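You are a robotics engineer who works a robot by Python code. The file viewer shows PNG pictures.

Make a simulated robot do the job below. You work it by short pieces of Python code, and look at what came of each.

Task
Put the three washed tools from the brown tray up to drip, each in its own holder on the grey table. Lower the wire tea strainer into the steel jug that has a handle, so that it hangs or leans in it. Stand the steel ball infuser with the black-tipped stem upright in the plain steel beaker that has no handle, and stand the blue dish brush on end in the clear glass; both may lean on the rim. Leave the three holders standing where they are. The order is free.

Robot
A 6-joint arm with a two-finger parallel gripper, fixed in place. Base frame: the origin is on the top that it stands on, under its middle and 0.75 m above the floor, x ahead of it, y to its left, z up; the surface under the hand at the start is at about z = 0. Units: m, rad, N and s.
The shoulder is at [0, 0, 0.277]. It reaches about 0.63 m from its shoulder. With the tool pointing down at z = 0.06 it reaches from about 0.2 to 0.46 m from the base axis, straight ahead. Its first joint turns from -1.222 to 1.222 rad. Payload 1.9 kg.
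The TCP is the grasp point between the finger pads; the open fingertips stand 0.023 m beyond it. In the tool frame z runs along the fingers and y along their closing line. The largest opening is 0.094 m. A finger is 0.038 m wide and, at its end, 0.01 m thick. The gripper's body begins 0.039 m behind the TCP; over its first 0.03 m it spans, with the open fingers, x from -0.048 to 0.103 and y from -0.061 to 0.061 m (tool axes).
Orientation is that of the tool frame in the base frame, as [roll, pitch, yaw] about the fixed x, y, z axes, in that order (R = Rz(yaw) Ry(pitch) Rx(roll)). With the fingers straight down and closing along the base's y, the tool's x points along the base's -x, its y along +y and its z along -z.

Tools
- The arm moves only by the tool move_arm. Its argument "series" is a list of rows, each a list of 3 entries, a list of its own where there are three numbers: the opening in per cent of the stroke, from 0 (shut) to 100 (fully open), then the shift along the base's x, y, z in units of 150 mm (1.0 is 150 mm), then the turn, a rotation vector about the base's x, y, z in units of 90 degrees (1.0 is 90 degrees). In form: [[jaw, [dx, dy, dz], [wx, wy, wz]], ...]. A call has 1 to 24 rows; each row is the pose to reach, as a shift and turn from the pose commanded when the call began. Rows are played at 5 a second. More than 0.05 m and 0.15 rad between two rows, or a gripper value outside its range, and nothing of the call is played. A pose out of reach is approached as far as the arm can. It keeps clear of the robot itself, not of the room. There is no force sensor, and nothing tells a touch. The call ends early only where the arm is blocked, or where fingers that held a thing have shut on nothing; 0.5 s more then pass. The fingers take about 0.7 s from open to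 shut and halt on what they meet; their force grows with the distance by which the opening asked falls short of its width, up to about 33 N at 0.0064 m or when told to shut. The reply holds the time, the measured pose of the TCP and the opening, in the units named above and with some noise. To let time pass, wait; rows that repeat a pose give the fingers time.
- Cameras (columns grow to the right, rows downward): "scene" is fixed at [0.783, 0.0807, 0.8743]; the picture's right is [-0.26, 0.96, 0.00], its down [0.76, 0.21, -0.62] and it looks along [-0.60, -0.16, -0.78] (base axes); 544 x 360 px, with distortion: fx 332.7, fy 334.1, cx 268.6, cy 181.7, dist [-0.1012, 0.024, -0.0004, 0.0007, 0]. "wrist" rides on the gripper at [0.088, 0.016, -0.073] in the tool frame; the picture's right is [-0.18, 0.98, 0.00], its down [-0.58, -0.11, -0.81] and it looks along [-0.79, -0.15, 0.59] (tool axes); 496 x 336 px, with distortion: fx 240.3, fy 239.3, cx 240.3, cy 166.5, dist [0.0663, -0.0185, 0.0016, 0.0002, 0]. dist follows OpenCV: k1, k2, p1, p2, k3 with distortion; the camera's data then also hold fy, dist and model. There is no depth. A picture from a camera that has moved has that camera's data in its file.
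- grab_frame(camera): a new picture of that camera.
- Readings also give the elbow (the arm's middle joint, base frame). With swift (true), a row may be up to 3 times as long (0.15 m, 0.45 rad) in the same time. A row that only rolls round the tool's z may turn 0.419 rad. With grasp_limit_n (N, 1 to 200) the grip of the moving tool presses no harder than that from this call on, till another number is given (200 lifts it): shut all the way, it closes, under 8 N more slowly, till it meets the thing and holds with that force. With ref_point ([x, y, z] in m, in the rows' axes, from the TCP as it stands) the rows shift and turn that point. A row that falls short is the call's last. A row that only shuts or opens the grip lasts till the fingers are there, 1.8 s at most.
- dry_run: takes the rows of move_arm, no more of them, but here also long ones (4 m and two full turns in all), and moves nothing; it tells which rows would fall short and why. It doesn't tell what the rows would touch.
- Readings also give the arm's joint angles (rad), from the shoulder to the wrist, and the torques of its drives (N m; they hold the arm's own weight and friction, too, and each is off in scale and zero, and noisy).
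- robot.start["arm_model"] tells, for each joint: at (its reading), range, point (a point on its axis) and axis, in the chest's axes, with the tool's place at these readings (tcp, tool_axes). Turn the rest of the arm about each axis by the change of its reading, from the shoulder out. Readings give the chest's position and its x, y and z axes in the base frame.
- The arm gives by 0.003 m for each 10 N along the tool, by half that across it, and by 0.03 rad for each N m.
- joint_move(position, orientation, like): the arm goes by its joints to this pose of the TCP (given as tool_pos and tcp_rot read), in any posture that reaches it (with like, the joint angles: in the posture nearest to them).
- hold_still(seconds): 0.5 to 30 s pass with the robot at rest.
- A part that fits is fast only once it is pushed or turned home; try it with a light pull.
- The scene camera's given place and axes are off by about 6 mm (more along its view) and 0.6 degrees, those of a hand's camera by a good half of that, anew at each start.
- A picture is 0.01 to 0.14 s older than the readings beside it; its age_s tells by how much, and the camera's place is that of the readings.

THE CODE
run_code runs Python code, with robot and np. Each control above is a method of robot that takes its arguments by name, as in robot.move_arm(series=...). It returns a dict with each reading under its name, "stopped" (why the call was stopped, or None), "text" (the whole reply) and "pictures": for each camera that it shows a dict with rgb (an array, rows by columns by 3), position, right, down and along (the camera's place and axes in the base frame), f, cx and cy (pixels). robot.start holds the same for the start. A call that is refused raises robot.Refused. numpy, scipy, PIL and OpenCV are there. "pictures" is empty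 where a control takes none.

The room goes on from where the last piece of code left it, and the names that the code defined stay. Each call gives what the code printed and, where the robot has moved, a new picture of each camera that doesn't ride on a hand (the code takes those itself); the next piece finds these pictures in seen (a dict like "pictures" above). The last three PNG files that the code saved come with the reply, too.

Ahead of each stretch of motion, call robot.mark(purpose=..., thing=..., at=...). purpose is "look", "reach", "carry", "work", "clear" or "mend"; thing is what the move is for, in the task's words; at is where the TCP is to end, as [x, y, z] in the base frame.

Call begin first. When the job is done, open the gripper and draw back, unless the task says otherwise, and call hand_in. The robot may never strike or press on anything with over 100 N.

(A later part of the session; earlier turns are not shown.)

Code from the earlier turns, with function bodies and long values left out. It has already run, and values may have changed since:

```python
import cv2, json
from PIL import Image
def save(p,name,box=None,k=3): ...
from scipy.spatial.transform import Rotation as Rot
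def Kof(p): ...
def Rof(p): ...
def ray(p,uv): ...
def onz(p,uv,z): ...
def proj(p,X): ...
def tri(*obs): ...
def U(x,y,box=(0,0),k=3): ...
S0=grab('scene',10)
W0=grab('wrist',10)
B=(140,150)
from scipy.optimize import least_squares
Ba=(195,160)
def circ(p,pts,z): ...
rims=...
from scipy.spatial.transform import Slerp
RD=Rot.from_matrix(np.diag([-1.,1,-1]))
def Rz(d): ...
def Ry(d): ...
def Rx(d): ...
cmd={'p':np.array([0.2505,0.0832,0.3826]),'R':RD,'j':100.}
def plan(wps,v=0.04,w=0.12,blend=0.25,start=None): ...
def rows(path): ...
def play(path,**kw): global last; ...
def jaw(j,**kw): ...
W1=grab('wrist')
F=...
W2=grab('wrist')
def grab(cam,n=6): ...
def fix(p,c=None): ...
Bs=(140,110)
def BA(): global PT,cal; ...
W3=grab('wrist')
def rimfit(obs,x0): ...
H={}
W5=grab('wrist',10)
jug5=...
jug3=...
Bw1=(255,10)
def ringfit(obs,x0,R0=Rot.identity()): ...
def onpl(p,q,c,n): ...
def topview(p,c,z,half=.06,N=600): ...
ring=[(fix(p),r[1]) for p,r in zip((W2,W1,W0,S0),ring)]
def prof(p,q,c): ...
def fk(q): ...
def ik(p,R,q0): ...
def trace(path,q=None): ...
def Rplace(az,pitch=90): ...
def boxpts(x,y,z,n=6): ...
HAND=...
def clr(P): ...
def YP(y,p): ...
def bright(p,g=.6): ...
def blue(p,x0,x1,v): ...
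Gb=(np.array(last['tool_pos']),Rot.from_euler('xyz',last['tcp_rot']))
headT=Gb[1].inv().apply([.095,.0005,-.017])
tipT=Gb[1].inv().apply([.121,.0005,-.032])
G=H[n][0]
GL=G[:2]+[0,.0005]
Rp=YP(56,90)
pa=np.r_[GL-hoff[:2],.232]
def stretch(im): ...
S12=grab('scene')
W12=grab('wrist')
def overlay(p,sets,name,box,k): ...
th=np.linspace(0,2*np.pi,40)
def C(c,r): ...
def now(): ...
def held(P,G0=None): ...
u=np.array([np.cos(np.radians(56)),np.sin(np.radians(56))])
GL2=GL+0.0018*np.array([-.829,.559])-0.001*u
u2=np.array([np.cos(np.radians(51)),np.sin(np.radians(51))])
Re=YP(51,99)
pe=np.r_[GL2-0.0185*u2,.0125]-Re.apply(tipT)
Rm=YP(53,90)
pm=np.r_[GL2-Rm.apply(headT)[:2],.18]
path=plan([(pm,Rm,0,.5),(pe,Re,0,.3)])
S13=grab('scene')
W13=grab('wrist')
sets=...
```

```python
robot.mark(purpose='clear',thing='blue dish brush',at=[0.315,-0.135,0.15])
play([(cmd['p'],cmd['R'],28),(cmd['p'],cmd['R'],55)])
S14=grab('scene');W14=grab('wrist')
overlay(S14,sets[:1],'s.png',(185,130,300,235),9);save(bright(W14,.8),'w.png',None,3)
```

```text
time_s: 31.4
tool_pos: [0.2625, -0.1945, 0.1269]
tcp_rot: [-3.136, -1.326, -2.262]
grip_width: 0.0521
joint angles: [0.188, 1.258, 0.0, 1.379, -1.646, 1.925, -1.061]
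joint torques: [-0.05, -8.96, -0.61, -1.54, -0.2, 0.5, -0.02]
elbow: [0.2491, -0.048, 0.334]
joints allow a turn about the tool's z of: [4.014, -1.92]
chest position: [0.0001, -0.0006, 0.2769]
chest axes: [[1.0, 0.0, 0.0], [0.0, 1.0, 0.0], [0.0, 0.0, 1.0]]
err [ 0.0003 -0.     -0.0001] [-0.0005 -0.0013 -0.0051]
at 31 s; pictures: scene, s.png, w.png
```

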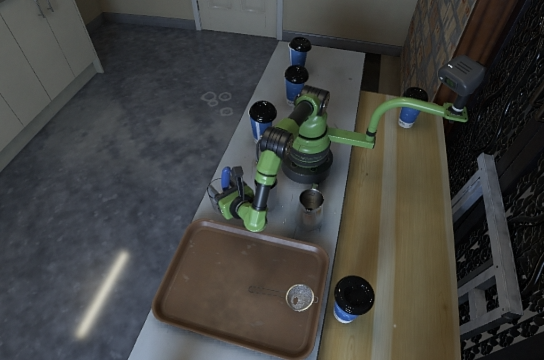

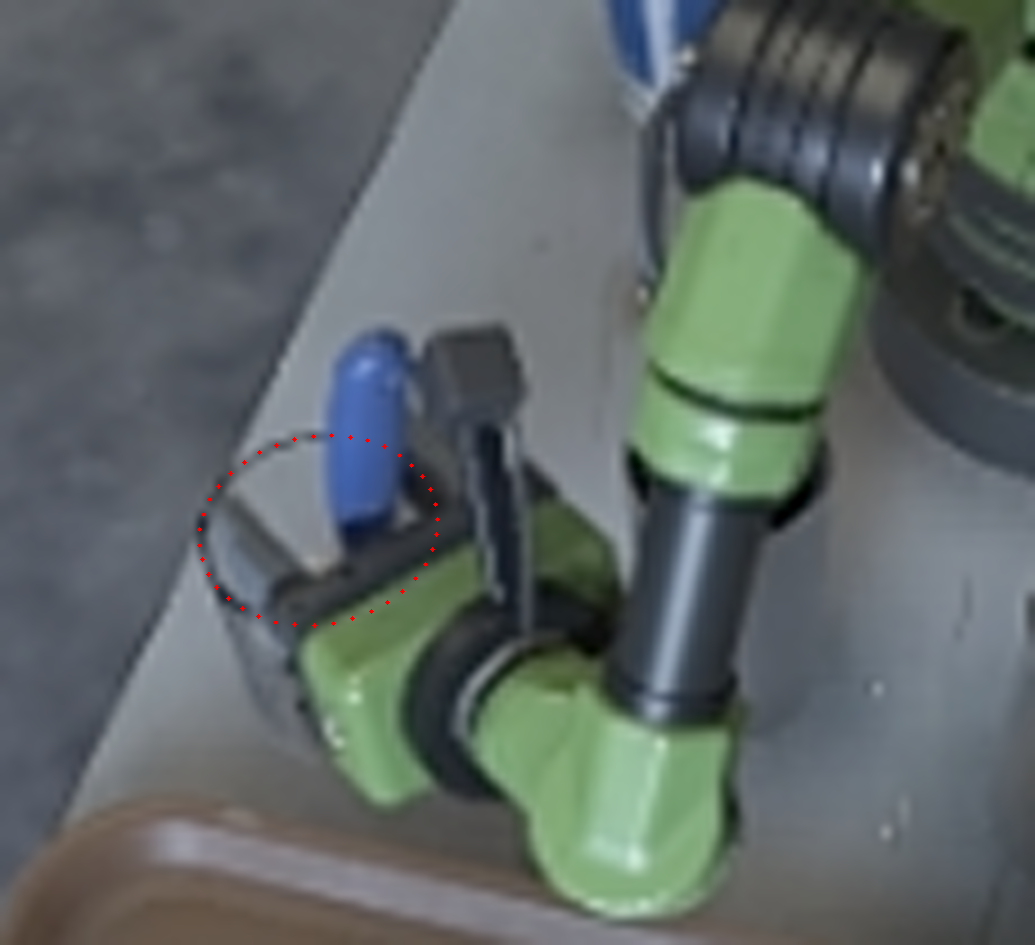

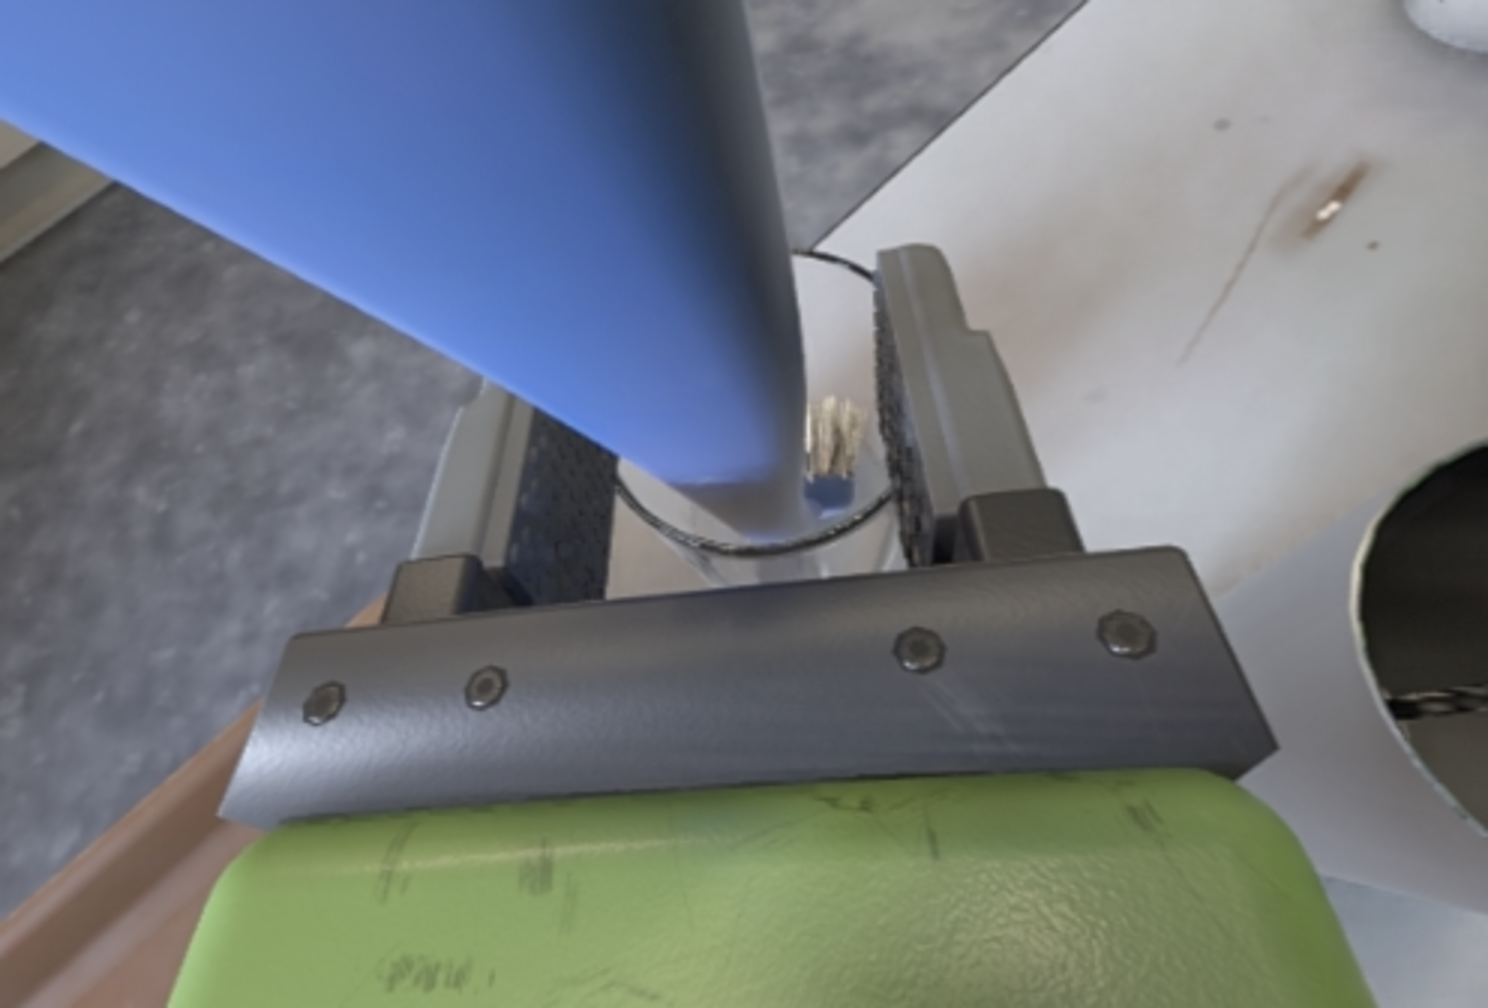

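```python
ring=[(fix(p),r[1]) for p,r in zip((W2,W1,W0,S0),ring)]
rg=ringfit(ring,[.482,.078,.032,.2,0,.035]);print(rg)
nr=Rot.from_rotvec([rg[0][3],rg[0][4],0]).apply([0,0,1])
for q in [(85,455),(400,402),(400,484),(660,392),(650,467)]: print(q,onpl(fix(W1),U(*q,Bw1,8),rg[0][:3],nr))
Rs=Ry(-9.5)*Rx(3)*Rz(90)*RD;zs=Rs.apply([0,0,1]);ps=np.array([.4795,.005,.034])
ze=Re.apply([0,0,1]);sl=Slerp([0,1],Rot.concatenate([Re,Rs]))
def byw(w,R): return np.array(w)+.167*R.apply([0,0,1])
path=plan([(pe-.055*ze+[0,0,.003],Re,55,.5),(byw([.41,-.01,.235],sl(.4)),sl(.4),50),(byw([.425,-.006,.262],sl(.75)),sl(.75),35),(ps-.05*zs,Rs,30)])
q=trace(path);print(len(path),robot.dry_run(series=rows(path))['text'])
BL=np.linspace(np.r_[GL+.03*u2,.09],np.r_[GL+.062*u2,.25],12)
from scipy.spatial.distance import cdist
print([(min(clr(R.apply(HAND)+p).values()),round(cdist(R.apply(HAND)+p,BL).min(),3)) for p,R,j in path])
trace([(ps,Rs,30)],q)
```

```text
(array([ 0.4816,  0.0757,  0.0382,  0.2263, -0.0428,  0.036 ]), np.float64(0.0009674320848954574))
(85, 455) [ 0.4801 -0.061   0.0066]
(400, 402) [ 0.4744 -0.0143  0.0171]
(400, 484) [ 0.4875 -0.0139  0.0178]
(660, 392) [0.4753 0.0206 0.0252]
(650, 467) [0.4868 0.0207 0.0257]
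[ 0.266 -0.19   0.129] [ 0.17  1.26  0.    1.37 -1.64  1.94 -1.08] 0.0 wr [ 0.368 -0.064  0.169] el [ 0.249 -0.043  0.333]
[ 0.275 -0.179  0.133] [ 0.14  1.26  0.    1.32 -1.64  2.   -1.13] 0.0 wr [ 0.377 -0.053  0.174] el [ 0.25  -0.035  0.332]
[ 0.287 -0.164  0.139] [ 0.1   1.27  0.    1.25 -1.65  2.07 -1.21] 0.0 wr [ 0.389 -0.038  0.179] el [ 0.252 -0.025  0.33 ]
[ 0.299 -0.152  0.14 ] [ 0.07  1.27  0.    1.2  -1.63  2.08 -1.26] 0.0 wr [ 0.397 -0.026  0.187] el [ 0.253 -0.017  0.33 ]
[ 0.311 -0.144  0.137] [ 0.05  1.25  0.    1.18 -1.55  1.99 -1.26] 0.0 wr [ 0.402 -0.018  0.197] el [ 0.252 -0.011  0.335]
[ 0.323 -0.137  0.131] [ 0.03  1.22  0.    1.18 -1.45  1.87 -1.26] 0.0 wr [ 0.405 -0.013  0.208] el [ 0.251 -0.008  0.341]
[ 0.335 -0.13   0.126] [ 0.02  1.2   0.    1.17 -1.36  1.75 -1.26] 0.0 wr [ 0.407 -0.01   0.218] el [ 0.249 -0.006  0.347]
[ 0.347 -0.122  0.12 ] [ 0.02  1.18  0.    1.17 -1.27  1.64 -1.27] 0.0 wr [ 0.408 -0.009  0.227] el [ 0.248 -0.005  0.352]
[ 0.36  -0.114  0.116] [ 0.02  1.17  0.    1.16 -1.17  1.53 -1.29] 0.0 wr [ 0.41  -0.008  0.235] el [ 0.246 -0.005  0.356]
[ 0.373 -0.102  0.112] [ 0.02  1.15  0.    1.15 -1.08  1.44 -1.32] 0.0 wr [ 0.413 -0.007  0.243] el [ 0.245 -0.004  0.359]
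[ 0.387 -0.089  0.109] [ 0.01  1.14  0.    1.12 -0.97  1.35 -1.37] 0.0 wr [ 0.416 -0.005  0.25 ] el [ 0.245 -0.003  0.361]
[ 0.4   -0.076  0.106] [ 0.01  1.14  0.    1.09 -0.86  1.27 -1.43] 0.0 wr [ 0.419 -0.004  0.256] el [ 0.244 -0.002  0.362]
[ 0.414 -0.062  0.104] [ 0.01  1.15  0.    1.06 -0.75  1.2  -1.5 ] 0.0 wr [ 0.422 -0.005  0.26 ] el [ 0.245 -0.003  0.361]
[ 0.428 -0.048  0.1  ] [ 0.01  1.16  0.    1.02 -0.62  1.14 -1.58] 0.0 wr [ 0.426 -0.005  0.261] el [ 0.246 -0.003  0.357]
[ 0.442 -0.032  0.095] [ 0.01  1.19  0.    0.96 -0.49  1.09 -1.68] 0.0 wr [ 0.431 -0.005  0.259] el [ 0.248 -0.003  0.35 ]
[ 0.456 -0.015  0.089] [ 0.01  1.23  0.    0.88 -0.36  1.06 -1.78] 0.0 wr [ 0.437 -0.006  0.255] el [ 0.251 -0.003  0.339]
[ 0.467 -0.003  0.085] [ 0.01  1.28  0.    0.81 -0.25  1.06 -1.88] 0.0 wr [ 0.442 -0.006  0.25 ] el [ 0.254 -0.004  0.329]
[0.471 0.002 0.083] [ 0.01  1.3   0.    0.78 -0.22  1.06 -1.91] 0.0 wr [ 0.444 -0.006  0.248] el [ 0.255 -0.004  0.324]
18 every row is in reach
[(0.013, np.float64(0.007)), (0.017, np.float64(0.007)), (0.025, np.float64(0.008)), (0.037, np.float64(0.019)), (0.045, np.float64(0.03)), (0.053, np.float64(0.043)), (0.061, np.float64(0.043)), (0.069, np.float64(0.042)), (0.077, np.float64(0.045)), (0.081, np.float64(0.053)), (0.078, np.float64(0.064)), (0.077, np.float64(0.077)), (0.075, np.float64(0.092)), (0.071, np.float64(0.105)), (0.066, np.float64(0.12)), (0.061, np.float64(0.137)), (0.056, np.float64(0.152)), (0.053, np.float64(0.157))]
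[0.48  0.005 0.034] [ 0.01  1.53  0.    0.48 -0.24  1.14 -1.92] 0.0 wr [ 0.452 -0.004  0.198] el [ 0.258 -0.002  0.262]
at 31 s; pictures: scene
```

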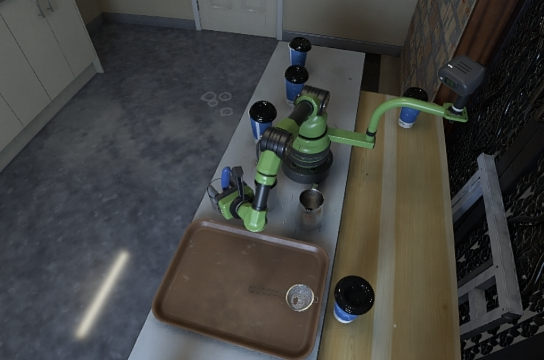

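```python
ps=np.array([.479,.005,.034])
path=plan([(pe-.063*ze+[0,0,.003],Re,55,.5),(byw([.412,-.008,.235],sl(.4)),sl(.4),52),(byw([.425,-.006,.258],sl(.75)),sl(.75),35),(ps-.04*zs,Rs,29)])
robot.mark(purpose='reach',thing='wire tea strainer',at=ps.tolist())
play(path)
S15=grab('scene');W15=grab('wrist'); save(bright(W15,.8),'w.png'); save(S15,'s.png',(140,110,390,360),5)
```

```text
time_s: 35.7
tool_pos: [0.4726, 0.0022, 0.0735]
tcp_rot: [-2.975, 0.051, -1.567]
grip_width: 0.0289
joint angles: [0.012, 1.33, 0.0, 0.744, -0.218, 1.058, -1.906]
joint torques: [0.22, -10.2, -0.48, -4.12, 0.14, -0.14, -0.06]
elbow: [0.2554, -0.0026, 0.3143]
joints allow a turn about the tool's z of: [4.887, -1.047]
chest position: [0.0001, -0.0006, 0.2769]
chest axes: [[1.0, 0.0, 0.0], [0.0, 1.0, 0.0], [0.0, 0.0, 1.0]]
err [ 0.0002 -0.0007  0.0001] [-0.0006 -0.0006 -0.0049]
at 36 s; pictures: scene, w.png, s.png
```

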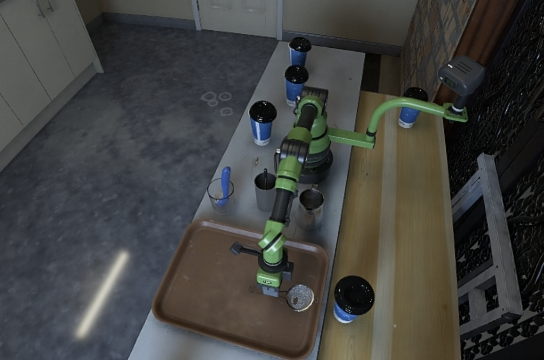

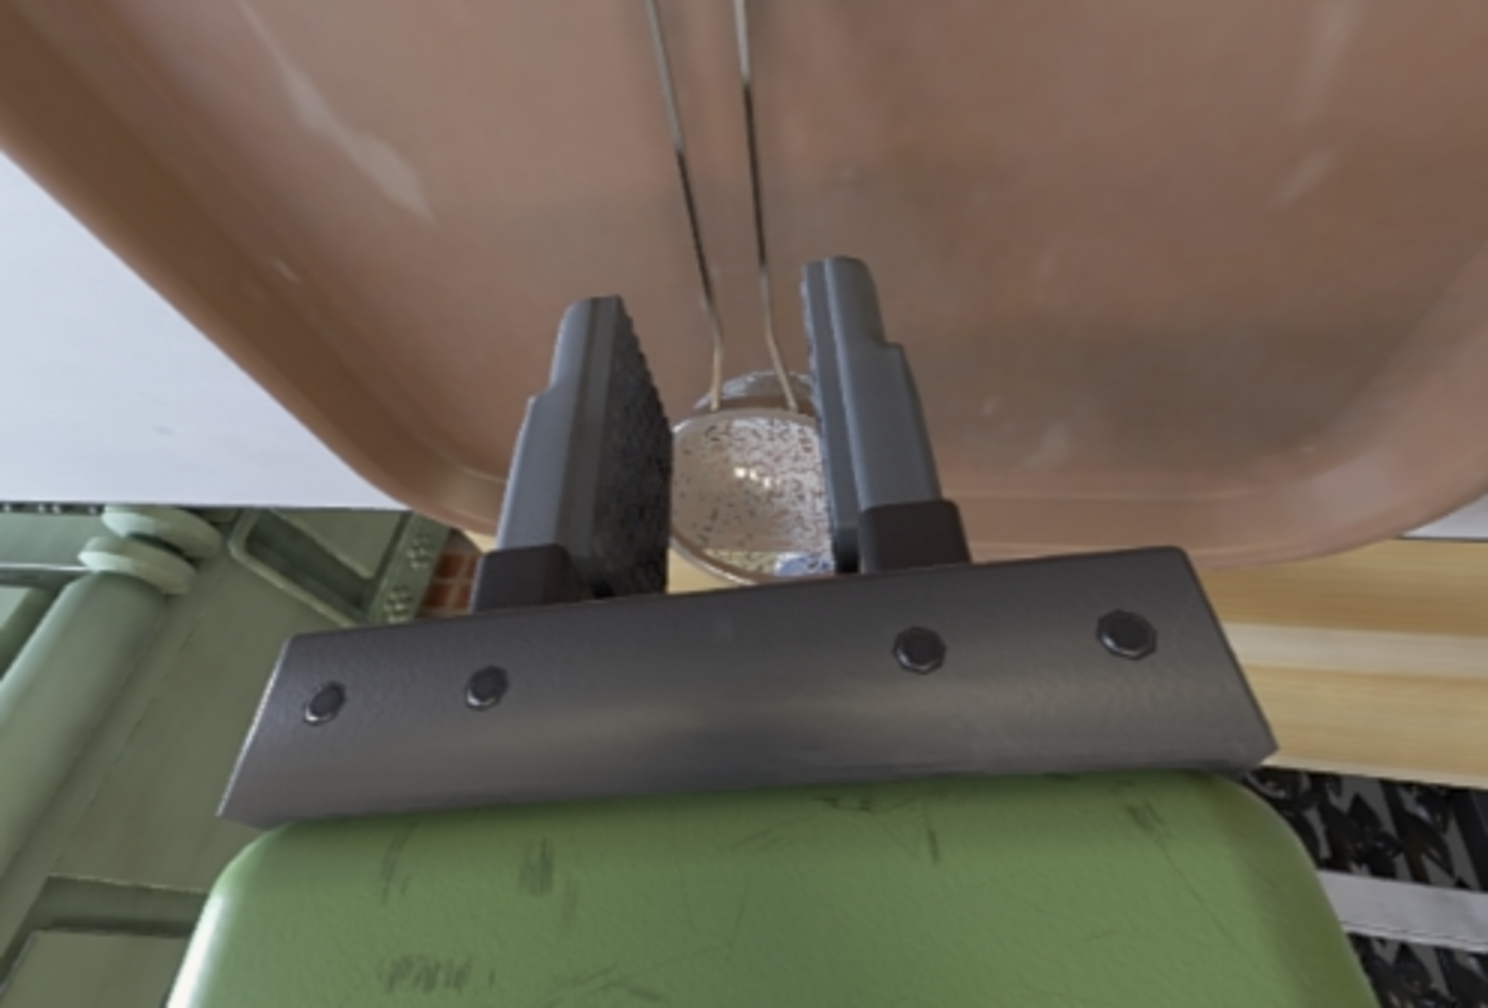

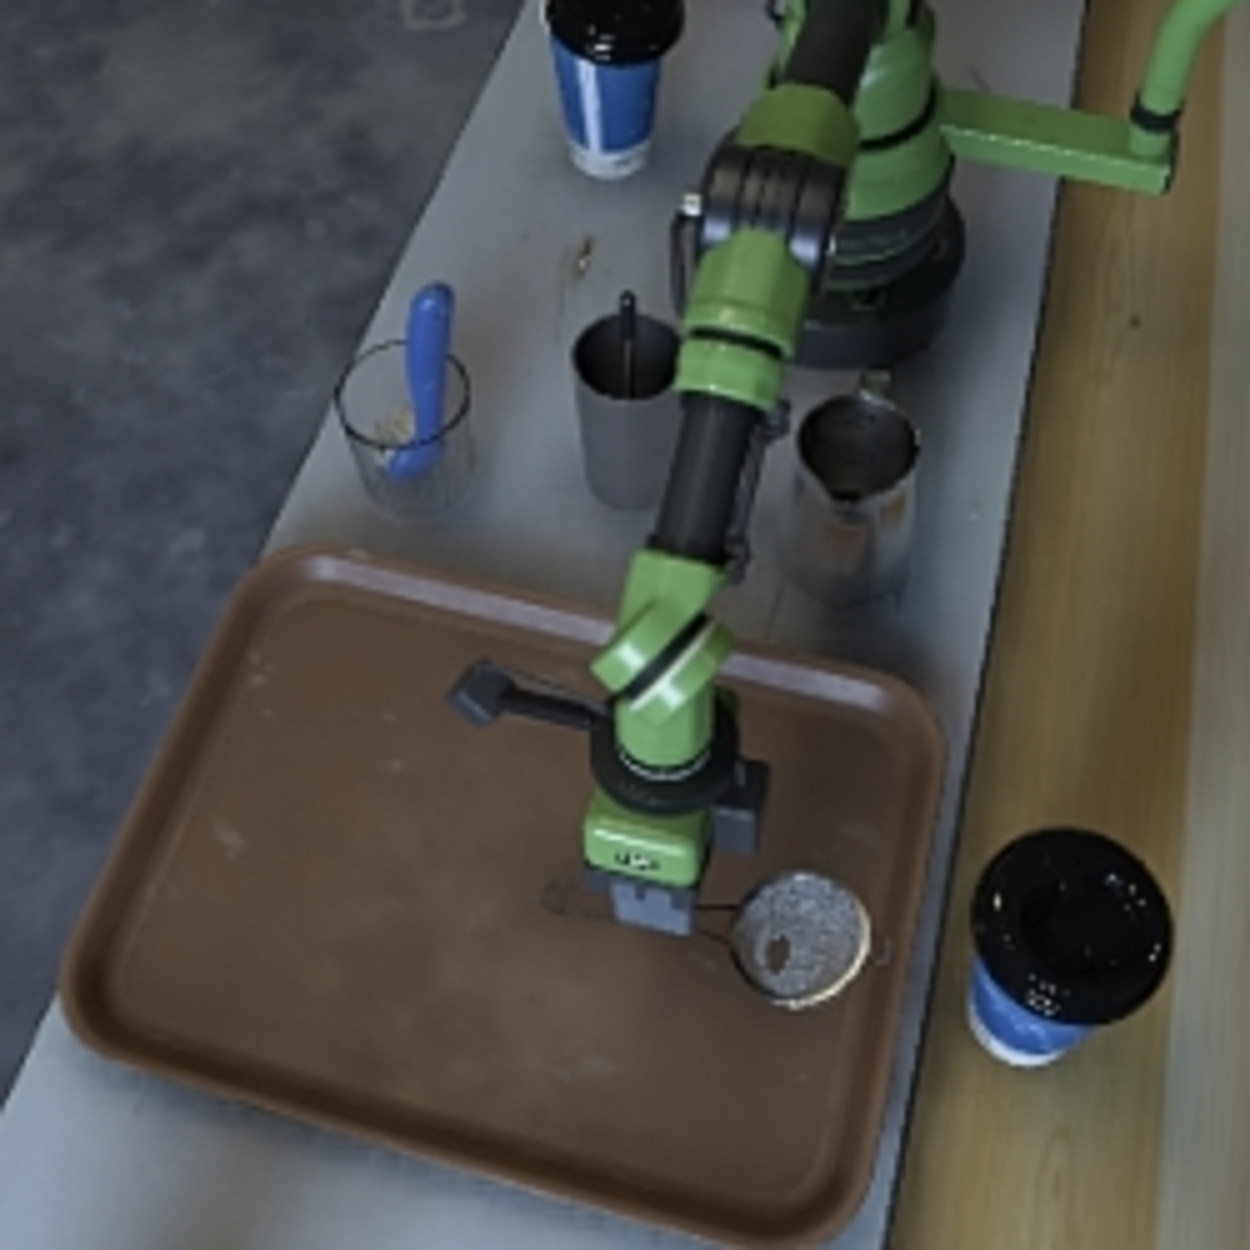

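```python
w=fix(W15)
for a,b,c in [((719,342),(650,467),(1050,286)),((771,338),(660,392),(1060,255)),((715,408),(805,480),(1110,292)),((793,407),(830,355),(1122,247))]:
    print(tri((w,U(*a)),(fix(W1),U(*b,Bw1,8)),(fix(W2),U(*c))))
for q in [(650,2),(741,2),(683,165),(753,165),(719,342),(771,338)]: print(onpl(w,U(*q),rg[0][:3],nr))
print(tri((w,U(283,269)),(fix(S15),U(803,1078,Bs,5))))
print(tri((w,U(360,155)),(fix(S0),U(590,866,B,5))))
```

```text
(array([0.4846, 0.0208, 0.0291]), [array([ 1.6, -2.1]), array([ 1., -0.]), array([-0.2,  1.4])])
(array([0.4734, 0.0215, 0.0277]), [array([ 1.4, -1.9]), array([ 1.6, -0.5]), array([-1. ,  1.7])])
(array([0.4896, 0.0413, 0.0311]), [array([ 1. , -1.4]), array([ 0. , -0.1]), array([0.6, 1.2])])
(array([0.4704, 0.0404, 0.0318]), [array([ 1. , -1.4]), array([-0.2,  0.2]), array([0.9, 0.8])])
[ 0.4885 -0.0373  0.0124]
[ 0.4737 -0.0354  0.0122]
[ 0.4878 -0.0126  0.0181]
[ 0.4746 -0.0112  0.0178]
[0.4868 0.0249 0.0267]
[0.475  0.0248 0.0261]
(array([0.5704, 0.0502, 0.0243]), [array([55.5, 46.2]), array([-19.6,   5.3])])
(array([ 0.5632, -0.0121,  0.0055]), [array([1.3, 1. ]), array([-0.3,  0.1])])
at 36 s; pictures: none, as the robot has not moved
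```

```python
ps=np.array([.4783,.0062,.0338])
play(plan([(ps,Rs,27,.4)]))
jaw(0,grasp_limit_n=10)
Gs=now();S16=grab('scene');W16=grab('wrist')
save(bright(W16,.8),'w.png'); save(S16,'s.png',(220,230,340,330),8)
```

```text
time_s: 37.2
tool_pos: [0.4768, 0.0051, 0.0335]
tcp_rot: [-2.975, 0.051, -1.567]
grip_width: 0.0262
joint angles: [0.007, 1.513, 0.0, 0.524, -0.234, 1.103, -1.911]
joint torques: [-0.46, -10.31, -0.54, -4.39, 0.04, 0.03, -0.03]
elbow: [0.2586, -0.0021, 0.2661]
joints allow a turn about the tool's z of: [4.887, -1.047]
chest position: [0.0001, -0.0006, 0.2769]
chest axes: [[1.0, 0.0, 0.0], [0.0, 1.0, 0.0], [0.0, 0.0, 1.0]]
err [-0.0015 -0.0011 -0.0003] [-0.0006 -0.0006 -0.0049]
time_s: 38.1
tool_pos: [0.4769, 0.0052, 0.0335]
tcp_rot: [-2.975, 0.051, -1.567]
grip_width: 0.0176
joint angles: [0.007, 1.513, 0.0, 0.522, -0.234, 1.105, -1.911]
joint torques: [0.07, -10.89, -0.57, -4.04, 0.11, -0.1, 0.01]
elbow: [0.2586, -0.0021, 0.2661]
joints allow a turn about the tool's z of: [4.887, -1.047]
chest position: [0.0001, -0.0006, 0.2769]
chest axes: [[1.0, 0.0, 0.0], [0.0, 1.0, 0.0], [0.0, 0.0, 1.0]]
err [-0.0014 -0.001  -0.0003] [-0.0006 -0.0006 -0.0049]
at 38 s; pictures: scene, w.png, s.png
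```

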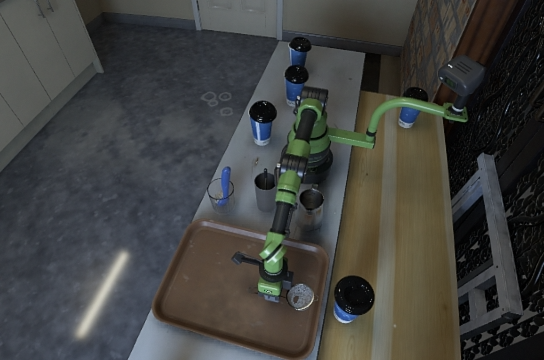

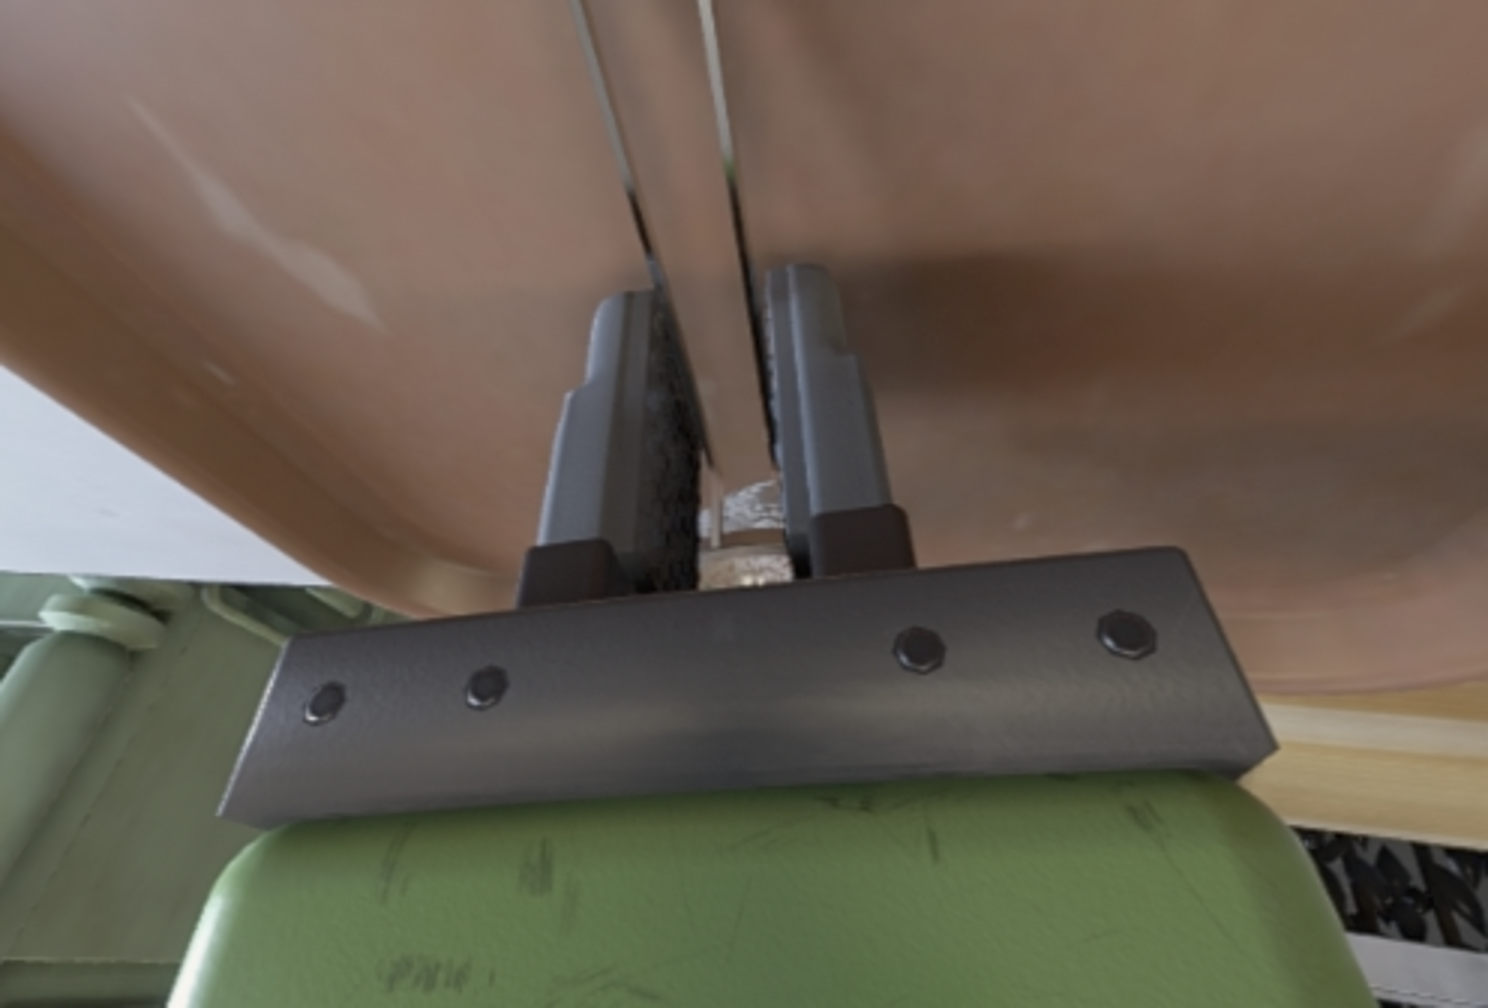

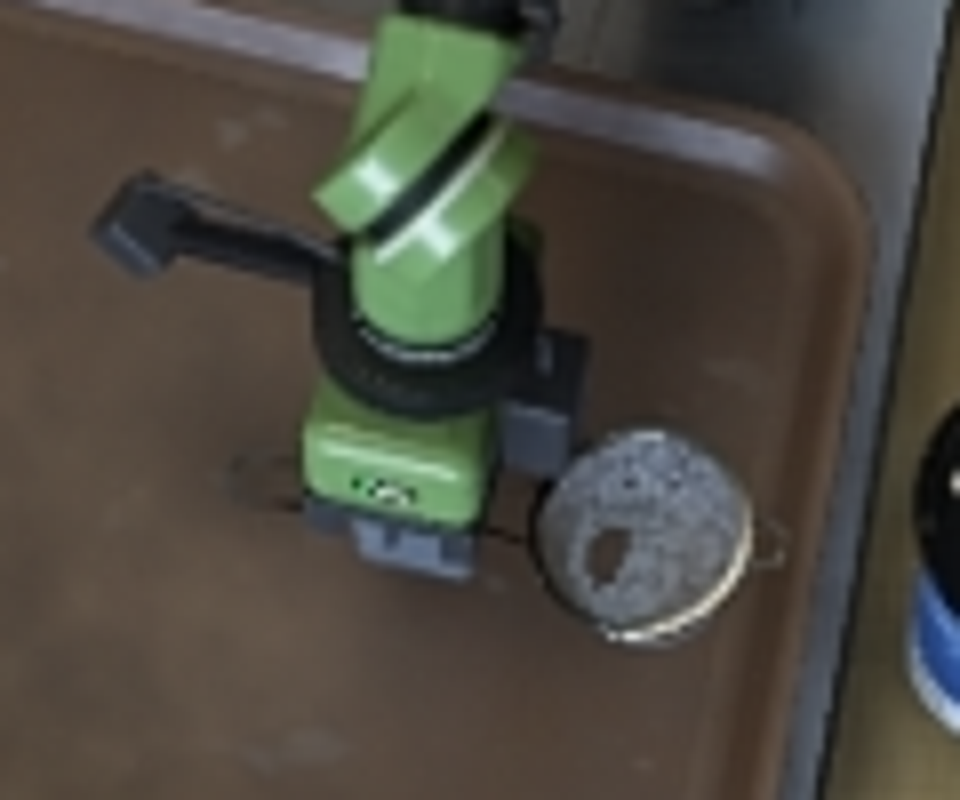

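```python
robot.mark(purpose='carry',thing='wire tea strainer',at=[0.273,0.0,0.125])
play(plan([([.463,.005,.08],Rs,0,.5)]))
G17=now();S17=grab('scene',10);W17=grab('wrist')
save(np.hstack([bright(W16,.8)[:220,150:330],bright(W17,.8)[:220,150:330]]),'w.png',None,5); save(S17,'s.png',(235,255,335,325),12)
```

```text
time_s: 39.6
tool_pos: [0.4634, 0.0064, 0.0798]
tcp_rot: [-2.975, 0.051, -1.567]
grip_width: 0.0176
joint angles: [0.007, 1.251, 0.0, 0.897, -0.187, 0.967, -1.88]
joint torques: [-0.29, -11.02, -0.5, -3.74, 0.07, 0.02, 0.02]
elbow: [0.2511, -0.0015, 0.3345]
joints allow a turn about the tool's z of: [4.887, -1.047]
chest position: [0.0001, -0.0006, 0.2769]
chest axes: [[1.0, 0.0, 0.0], [0.0, 1.0, 0.0], [0.0, 0.0, 1.0]]
err [ 0.0004  0.0014 -0.0002] [-0.0006 -0.0006 -0.0049]
at 40 s; pictures: scene, w.png, s.png
```

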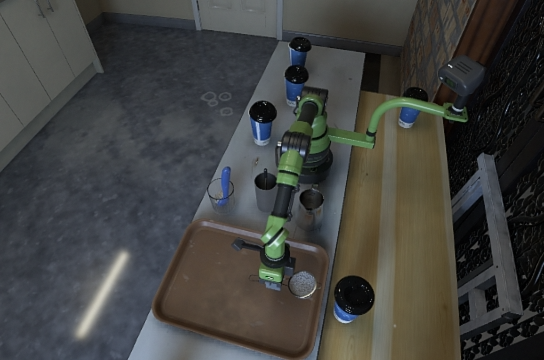

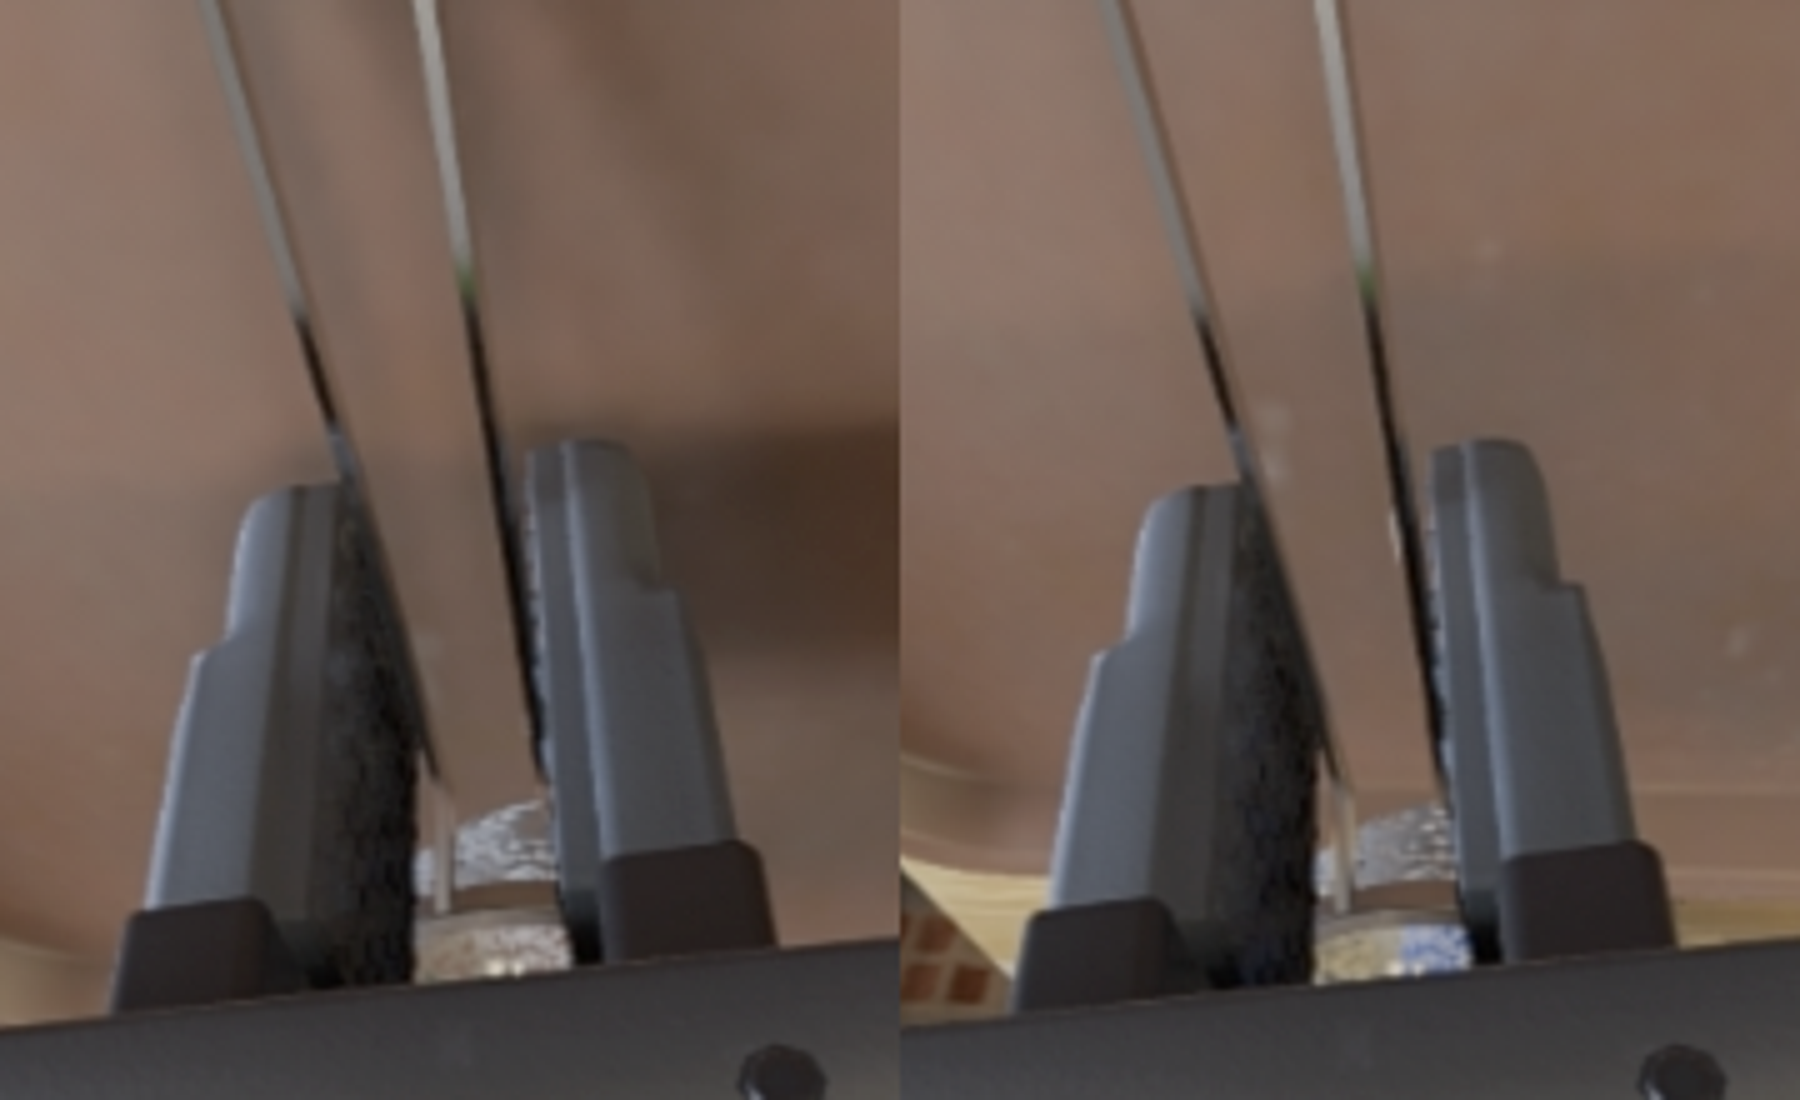

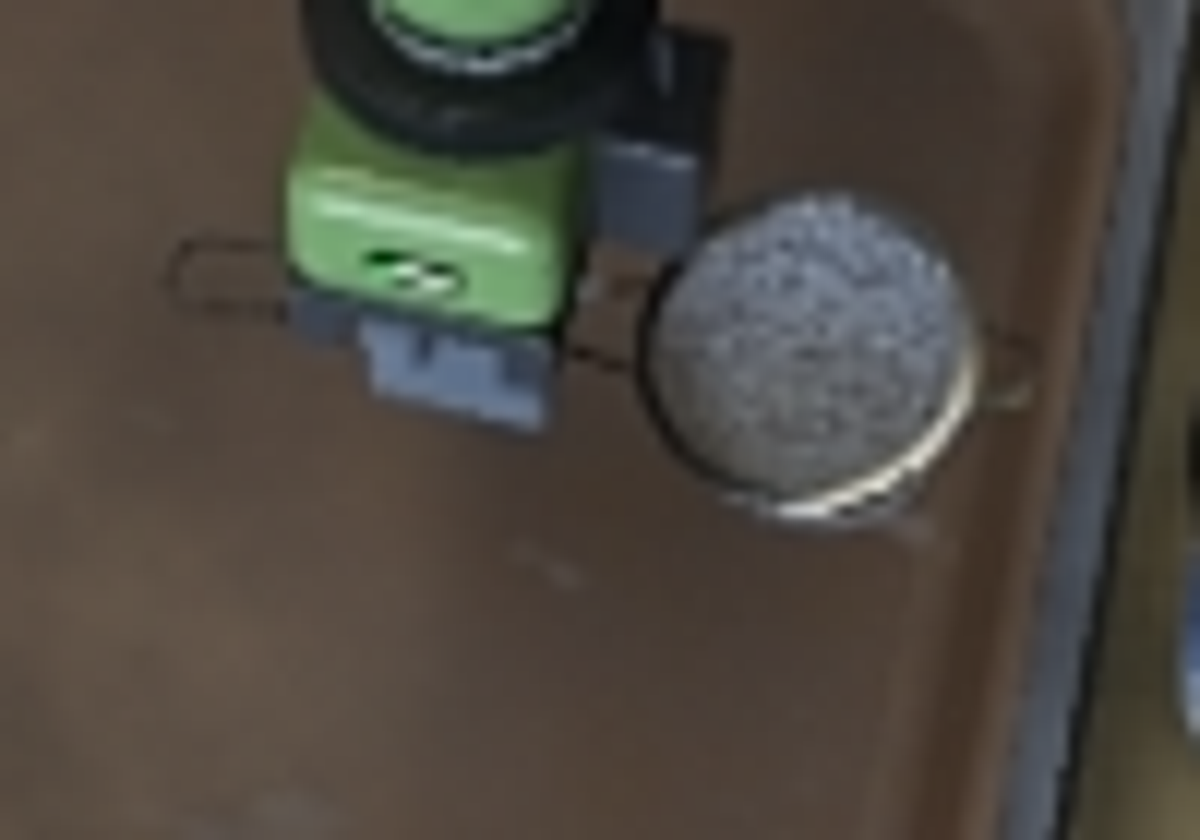

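```python
c0=rg[0][:3]+[-.0005,0,.0005];R0=Rot.from_rotvec([rg[0][3],rg[0][4],0])
loc=lambda q:R0.inv().apply(onpl(fix(W15),U(*q),c0,nr)-c0)
Lw=[loc((650,2)),loc((719,342)),loc((715,408))];Rw=[loc((741,2)),loc((771,338))]
tipL=R0.inv().apply(onpl(fix(S0),F['strend'][0][1],c0,nr)-c0)
rs0=[R0.inv().apply(onpl(fix(S0),q,c0,nr)-c0) for q in ring[3][1]];o=least_squares(lambda c:np.linalg.norm(np.array(rs0)[:,:2]-c[:2],axis=1)-c[2],[0,0,.035]);cs=o.x;print(cs,Lw,Rw,tipL)
B17=(235,255);Bw17=(150,0)
r17=[U(*q,B17,12) for q in [(635,350),(690,245),(820,190),(935,240),(984,350),(935,455),(805,520),(685,465)]]
wl=[U(x-900,y,Bw17,5) for x,y in [(1110,3),(1202,320),(1340,790)]];wrr=[U(x-900,y,Bw17,5) for x,y in [(1325,3),(1372,320),(1438,760)]]
s17=fix(S17);w17=fix(W17)
def pose(x): return c0+G17[0]-Gs[0]+x[:3],Rot.from_rotvec(x[3:])*R0
def res(x):
    c,R=pose(x);n=R.apply([0,0,1]);r=[]
    for q in r17: r.append((np.linalg.norm(R.inv().apply(onpl(s17,q,c,n)-c)[:2]-cs[:2])-cs[2])/.001)
    r+=list((proj(s17,R.apply(tipL)+c)[0]-U(172,275,B17,12))/.5)
    for M,ob in((Lw,wl),(Rw,wrr)):
        a,b=proj(w17,R.apply(M[:2])+c);d=(b-a)/np.linalg.norm(b-a)
        for q in ob: e=np.array(q)-a;r.append((d[0]*e[1]-d[1]*e[0])/.6)
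    r+=list((proj(w17,R.apply(Lw[2])+c)[0]-U(1345-900,908,Bw17,5))/1.)
    r+=list(x/[.004,.001,.002,.02,.1,.03]);return r
o=least_squares(res,np.zeros(6));print(o.x,np.round(o.fun,1))
c,R=pose(o.x);cT=G17[1].inv().apply(c-G17[0]);RT=G17[1].inv()*R;print(cT,RT.as_matrix())
H['jug']=rimfit([(fix(S0),[U(*q,Ba,10) for q in rims['jug']]),(fix(W3),jug3),(fix(W5),jug5)],H['jug'][0]);J=H['jug'][0];print(J)
Rj=Rz(45)*RT.inv();pj=J[:3]-Rj.apply(cT);print(pj,Rj.as_matrix())
ST=RT.apply(np.vstack([C([0,0,0],.036),C([0,0,-.02],.027),C([0,0,-.034],.008),[[0,.05,0],[0,-.14,0]]]))+cT
sl=Slerp([0,1],Rot.concatenate([Rs,Rj]))
path=plan([([.39,.003,.165],sl(.4),0),(pj+[.015,0,.07],sl(.95),0,.8),(pj+[0,0,.042],Rj,0,.4)])
q=trace(path);print(len(path),robot.dry_run(series=rows(path))['text'])
print([(min(clr(R.apply(HAND)+p).values()),min(clr(R.apply(ST)+p).values())) for p,R,j in path]);trace([(pj,Rj,0)],q);print(clr(Rj.apply(HAND)+pj))
```

```text
[-0.0003  0.0008  0.036 ] [array([ 0.0066, -0.1161, -0.    ]), array([ 0.0053, -0.0525,  0.    ]), array([ 0.0092, -0.034 ,  0.    ])] [array([-0.0081, -0.1142, -0.    ]), array([-0.0065, -0.0527,  0.    ])] [ 0.0027 -0.1391 -0.    ]
[-0.0042 -0.0011 -0.0005 -0.0062 -0.0221  0.0241] [ 0.9 -0.3  0.1 -1.6 -0.9 -1.   1.8  0.1  0.2 -0.3 -0.3 -0.1 -0.5  0.5  0.2 -0.4 -1.7 -1.7 -1.  -1.1 -0.2 -0.3 -0.2  0.8]
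[-0.0695 -0.0005 -0.0011] [[-0.0191 -0.9854  0.1693]
 [-0.9945  0.0013 -0.1045]
 [ 0.1027 -0.1704 -0.98  ]]
[0.2218 0.0503 0.1094 0.0349]
[0.2692 0.0005 0.12  ] [[ 0.6833 -0.7042  0.1931]
 [-0.7103 -0.7023 -0.0479]
 [ 0.1693 -0.1045 -0.98  ]]
[0.456 0.005 0.088] [ 0.01  1.2   0.    0.98 -0.18  0.93 -1.9 ] 0.0 wr [ 0.429 -0.003  0.253] el [ 0.249 -0.002  0.348]
[0.438 0.004 0.109] [ 0.    1.07  0.    1.18 -0.17  0.86 -1.95] 0.0 wr [ 0.411 -0.002  0.274] el [ 0.237 -0.001  0.381]
[0.414 0.004 0.137] [ 0.    0.91  0.    1.38 -0.17  0.8  -2.02] 0.0 wr [ 0.387 -0.     0.301] el [ 0.218 -0.     0.416]
[0.391 0.003 0.159] [-0.    0.78  0.    1.54 -0.18  0.76 -2.08] 0.0 wr [0.363 0.001 0.323] el [0.198 0.001 0.443]
[0.368 0.002 0.17 ] [-0.01  0.68  0.    1.69 -0.19  0.7  -2.14] 0.0 wr [0.34  0.003 0.334] el [0.181 0.001 0.462]
[0.347 0.002 0.175] [-0.01  0.6   0.    1.82 -0.19  0.63 -2.18] 0.0 wr [0.318 0.004 0.34 ] el [0.166 0.002 0.476]
[0.325 0.001 0.18 ] [-0.02  0.52  0.    1.95 -0.2   0.57 -2.22] 0.0 wr [0.295 0.006 0.345] el [0.15  0.003 0.488]
[0.304 0.001 0.185] [-0.02  0.45  0.    2.06 -0.22  0.52 -2.26] 0.0 wr [0.273 0.007 0.349] el [0.134 0.003 0.498]
[0.287 0.001 0.184] [-0.03  0.4   0.    2.16 -0.24  0.46 -2.27] 0.0 wr [0.255 0.008 0.348] el [0.124 0.004 0.504]
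[0.277 0.001 0.175] [-0.03  0.41  0.    2.22 -0.26  0.37 -2.24] 0.0 wr [0.245 0.008 0.339] el [0.124 0.004 0.504]
[0.271 0.001 0.166] [-0.04  0.43  0.    2.26 -0.29  0.3  -2.18] 0.0 wr [0.239 0.008 0.33 ] el [0.129 0.005 0.501]
[0.269 0.001 0.162] [-0.04  0.44  0.    2.28 -0.3   0.28 -2.16] 0.0 wr [0.237 0.009 0.326] el [0.131 0.005 0.5  ]
12 every row is in reach
[(0.058, 0.038), (0.079, 0.045), (0.09, 0.065), (0.089, 0.081), (0.077, 0.06), (0.064, 0.045), (0.056, 0.032), (0.053, 0.032), (0.051, 0.031), (0.041, 0.021), (0.031, 0.011), (0.027, 0.007)]
[0.269 0.001 0.12 ] [-0.04  0.61  0.    2.3  -0.95  0.08 -1.4 ] 0.0 wr [0.237 0.009 0.284] el [0.166 0.006 0.475]
{'beaker': 0.035, 'infuser': 0.035, 'jug': 0.007, 'glass': 0.123, 'cup': 0.177, 'z': 0.09}
at 40 s; pictures: scene
```

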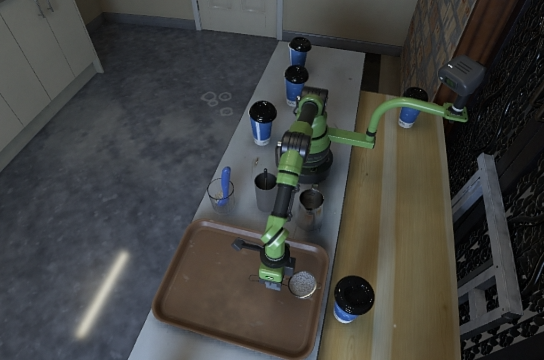

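```python
Rj=Rz(41)*RT.inv();pj=J[:3]+[.0005,.0005,0]-Rj.apply(cT)
sl=Slerp([0,1],Rot.concatenate([Rs,Rj]))
path=plan([([.39,.003,.16],sl(.4),0),(pj+[.02,0,.065],sl(.95),0,.8),(pj+[0,0,.04],Rj,0,.4)])
robot.mark(purpose='carry',thing='wire tea strainer',at=pj.tolist())
play(path)
S18=grab('scene',10);W18=grab('wrist')
def ringnow(r=.036):
    p,R=now();return R.apply(RT.apply(C([0,0,0],r))+cT)+p
sets=[(C(J,J[3]),(255,0,0)),(ringnow(),(0,255,0))]
overlay(S18,sets,'s.png',(270,165,350,240),12);overlay(W18,sets,'w.png',(130,60,370,220),6)
```

```text
time_s: 42.2
tool_pos: [0.2664, -0.0033, 0.1604]
tcp_rot: [-3.033, -0.17, -0.881]
grip_width: 0.0176
joint angles: [-0.031, 0.44, 0.0, 2.29, -0.36, 0.269, -2.028]
joint torques: [0.41, -5.92, -0.51, -2.05, 0.08, -0.22, -0.03]
elbow: [0.1324, 0.0046, 0.4987]
joints allow a turn about the tool's z of: [5.061, -1.047]
chest position: [0.0001, -0.0006, 0.2769]
chest axes: [[1.0, 0.0, 0.0], [0.0, 1.0, 0.0], [0.0, 0.0, 1.0]]
err [ 0.0003 -0.0011  0.0004] [ 0.0016 -0.0017 -0.006 ]
at 42 s; pictures: scene, s.png, w.png
```

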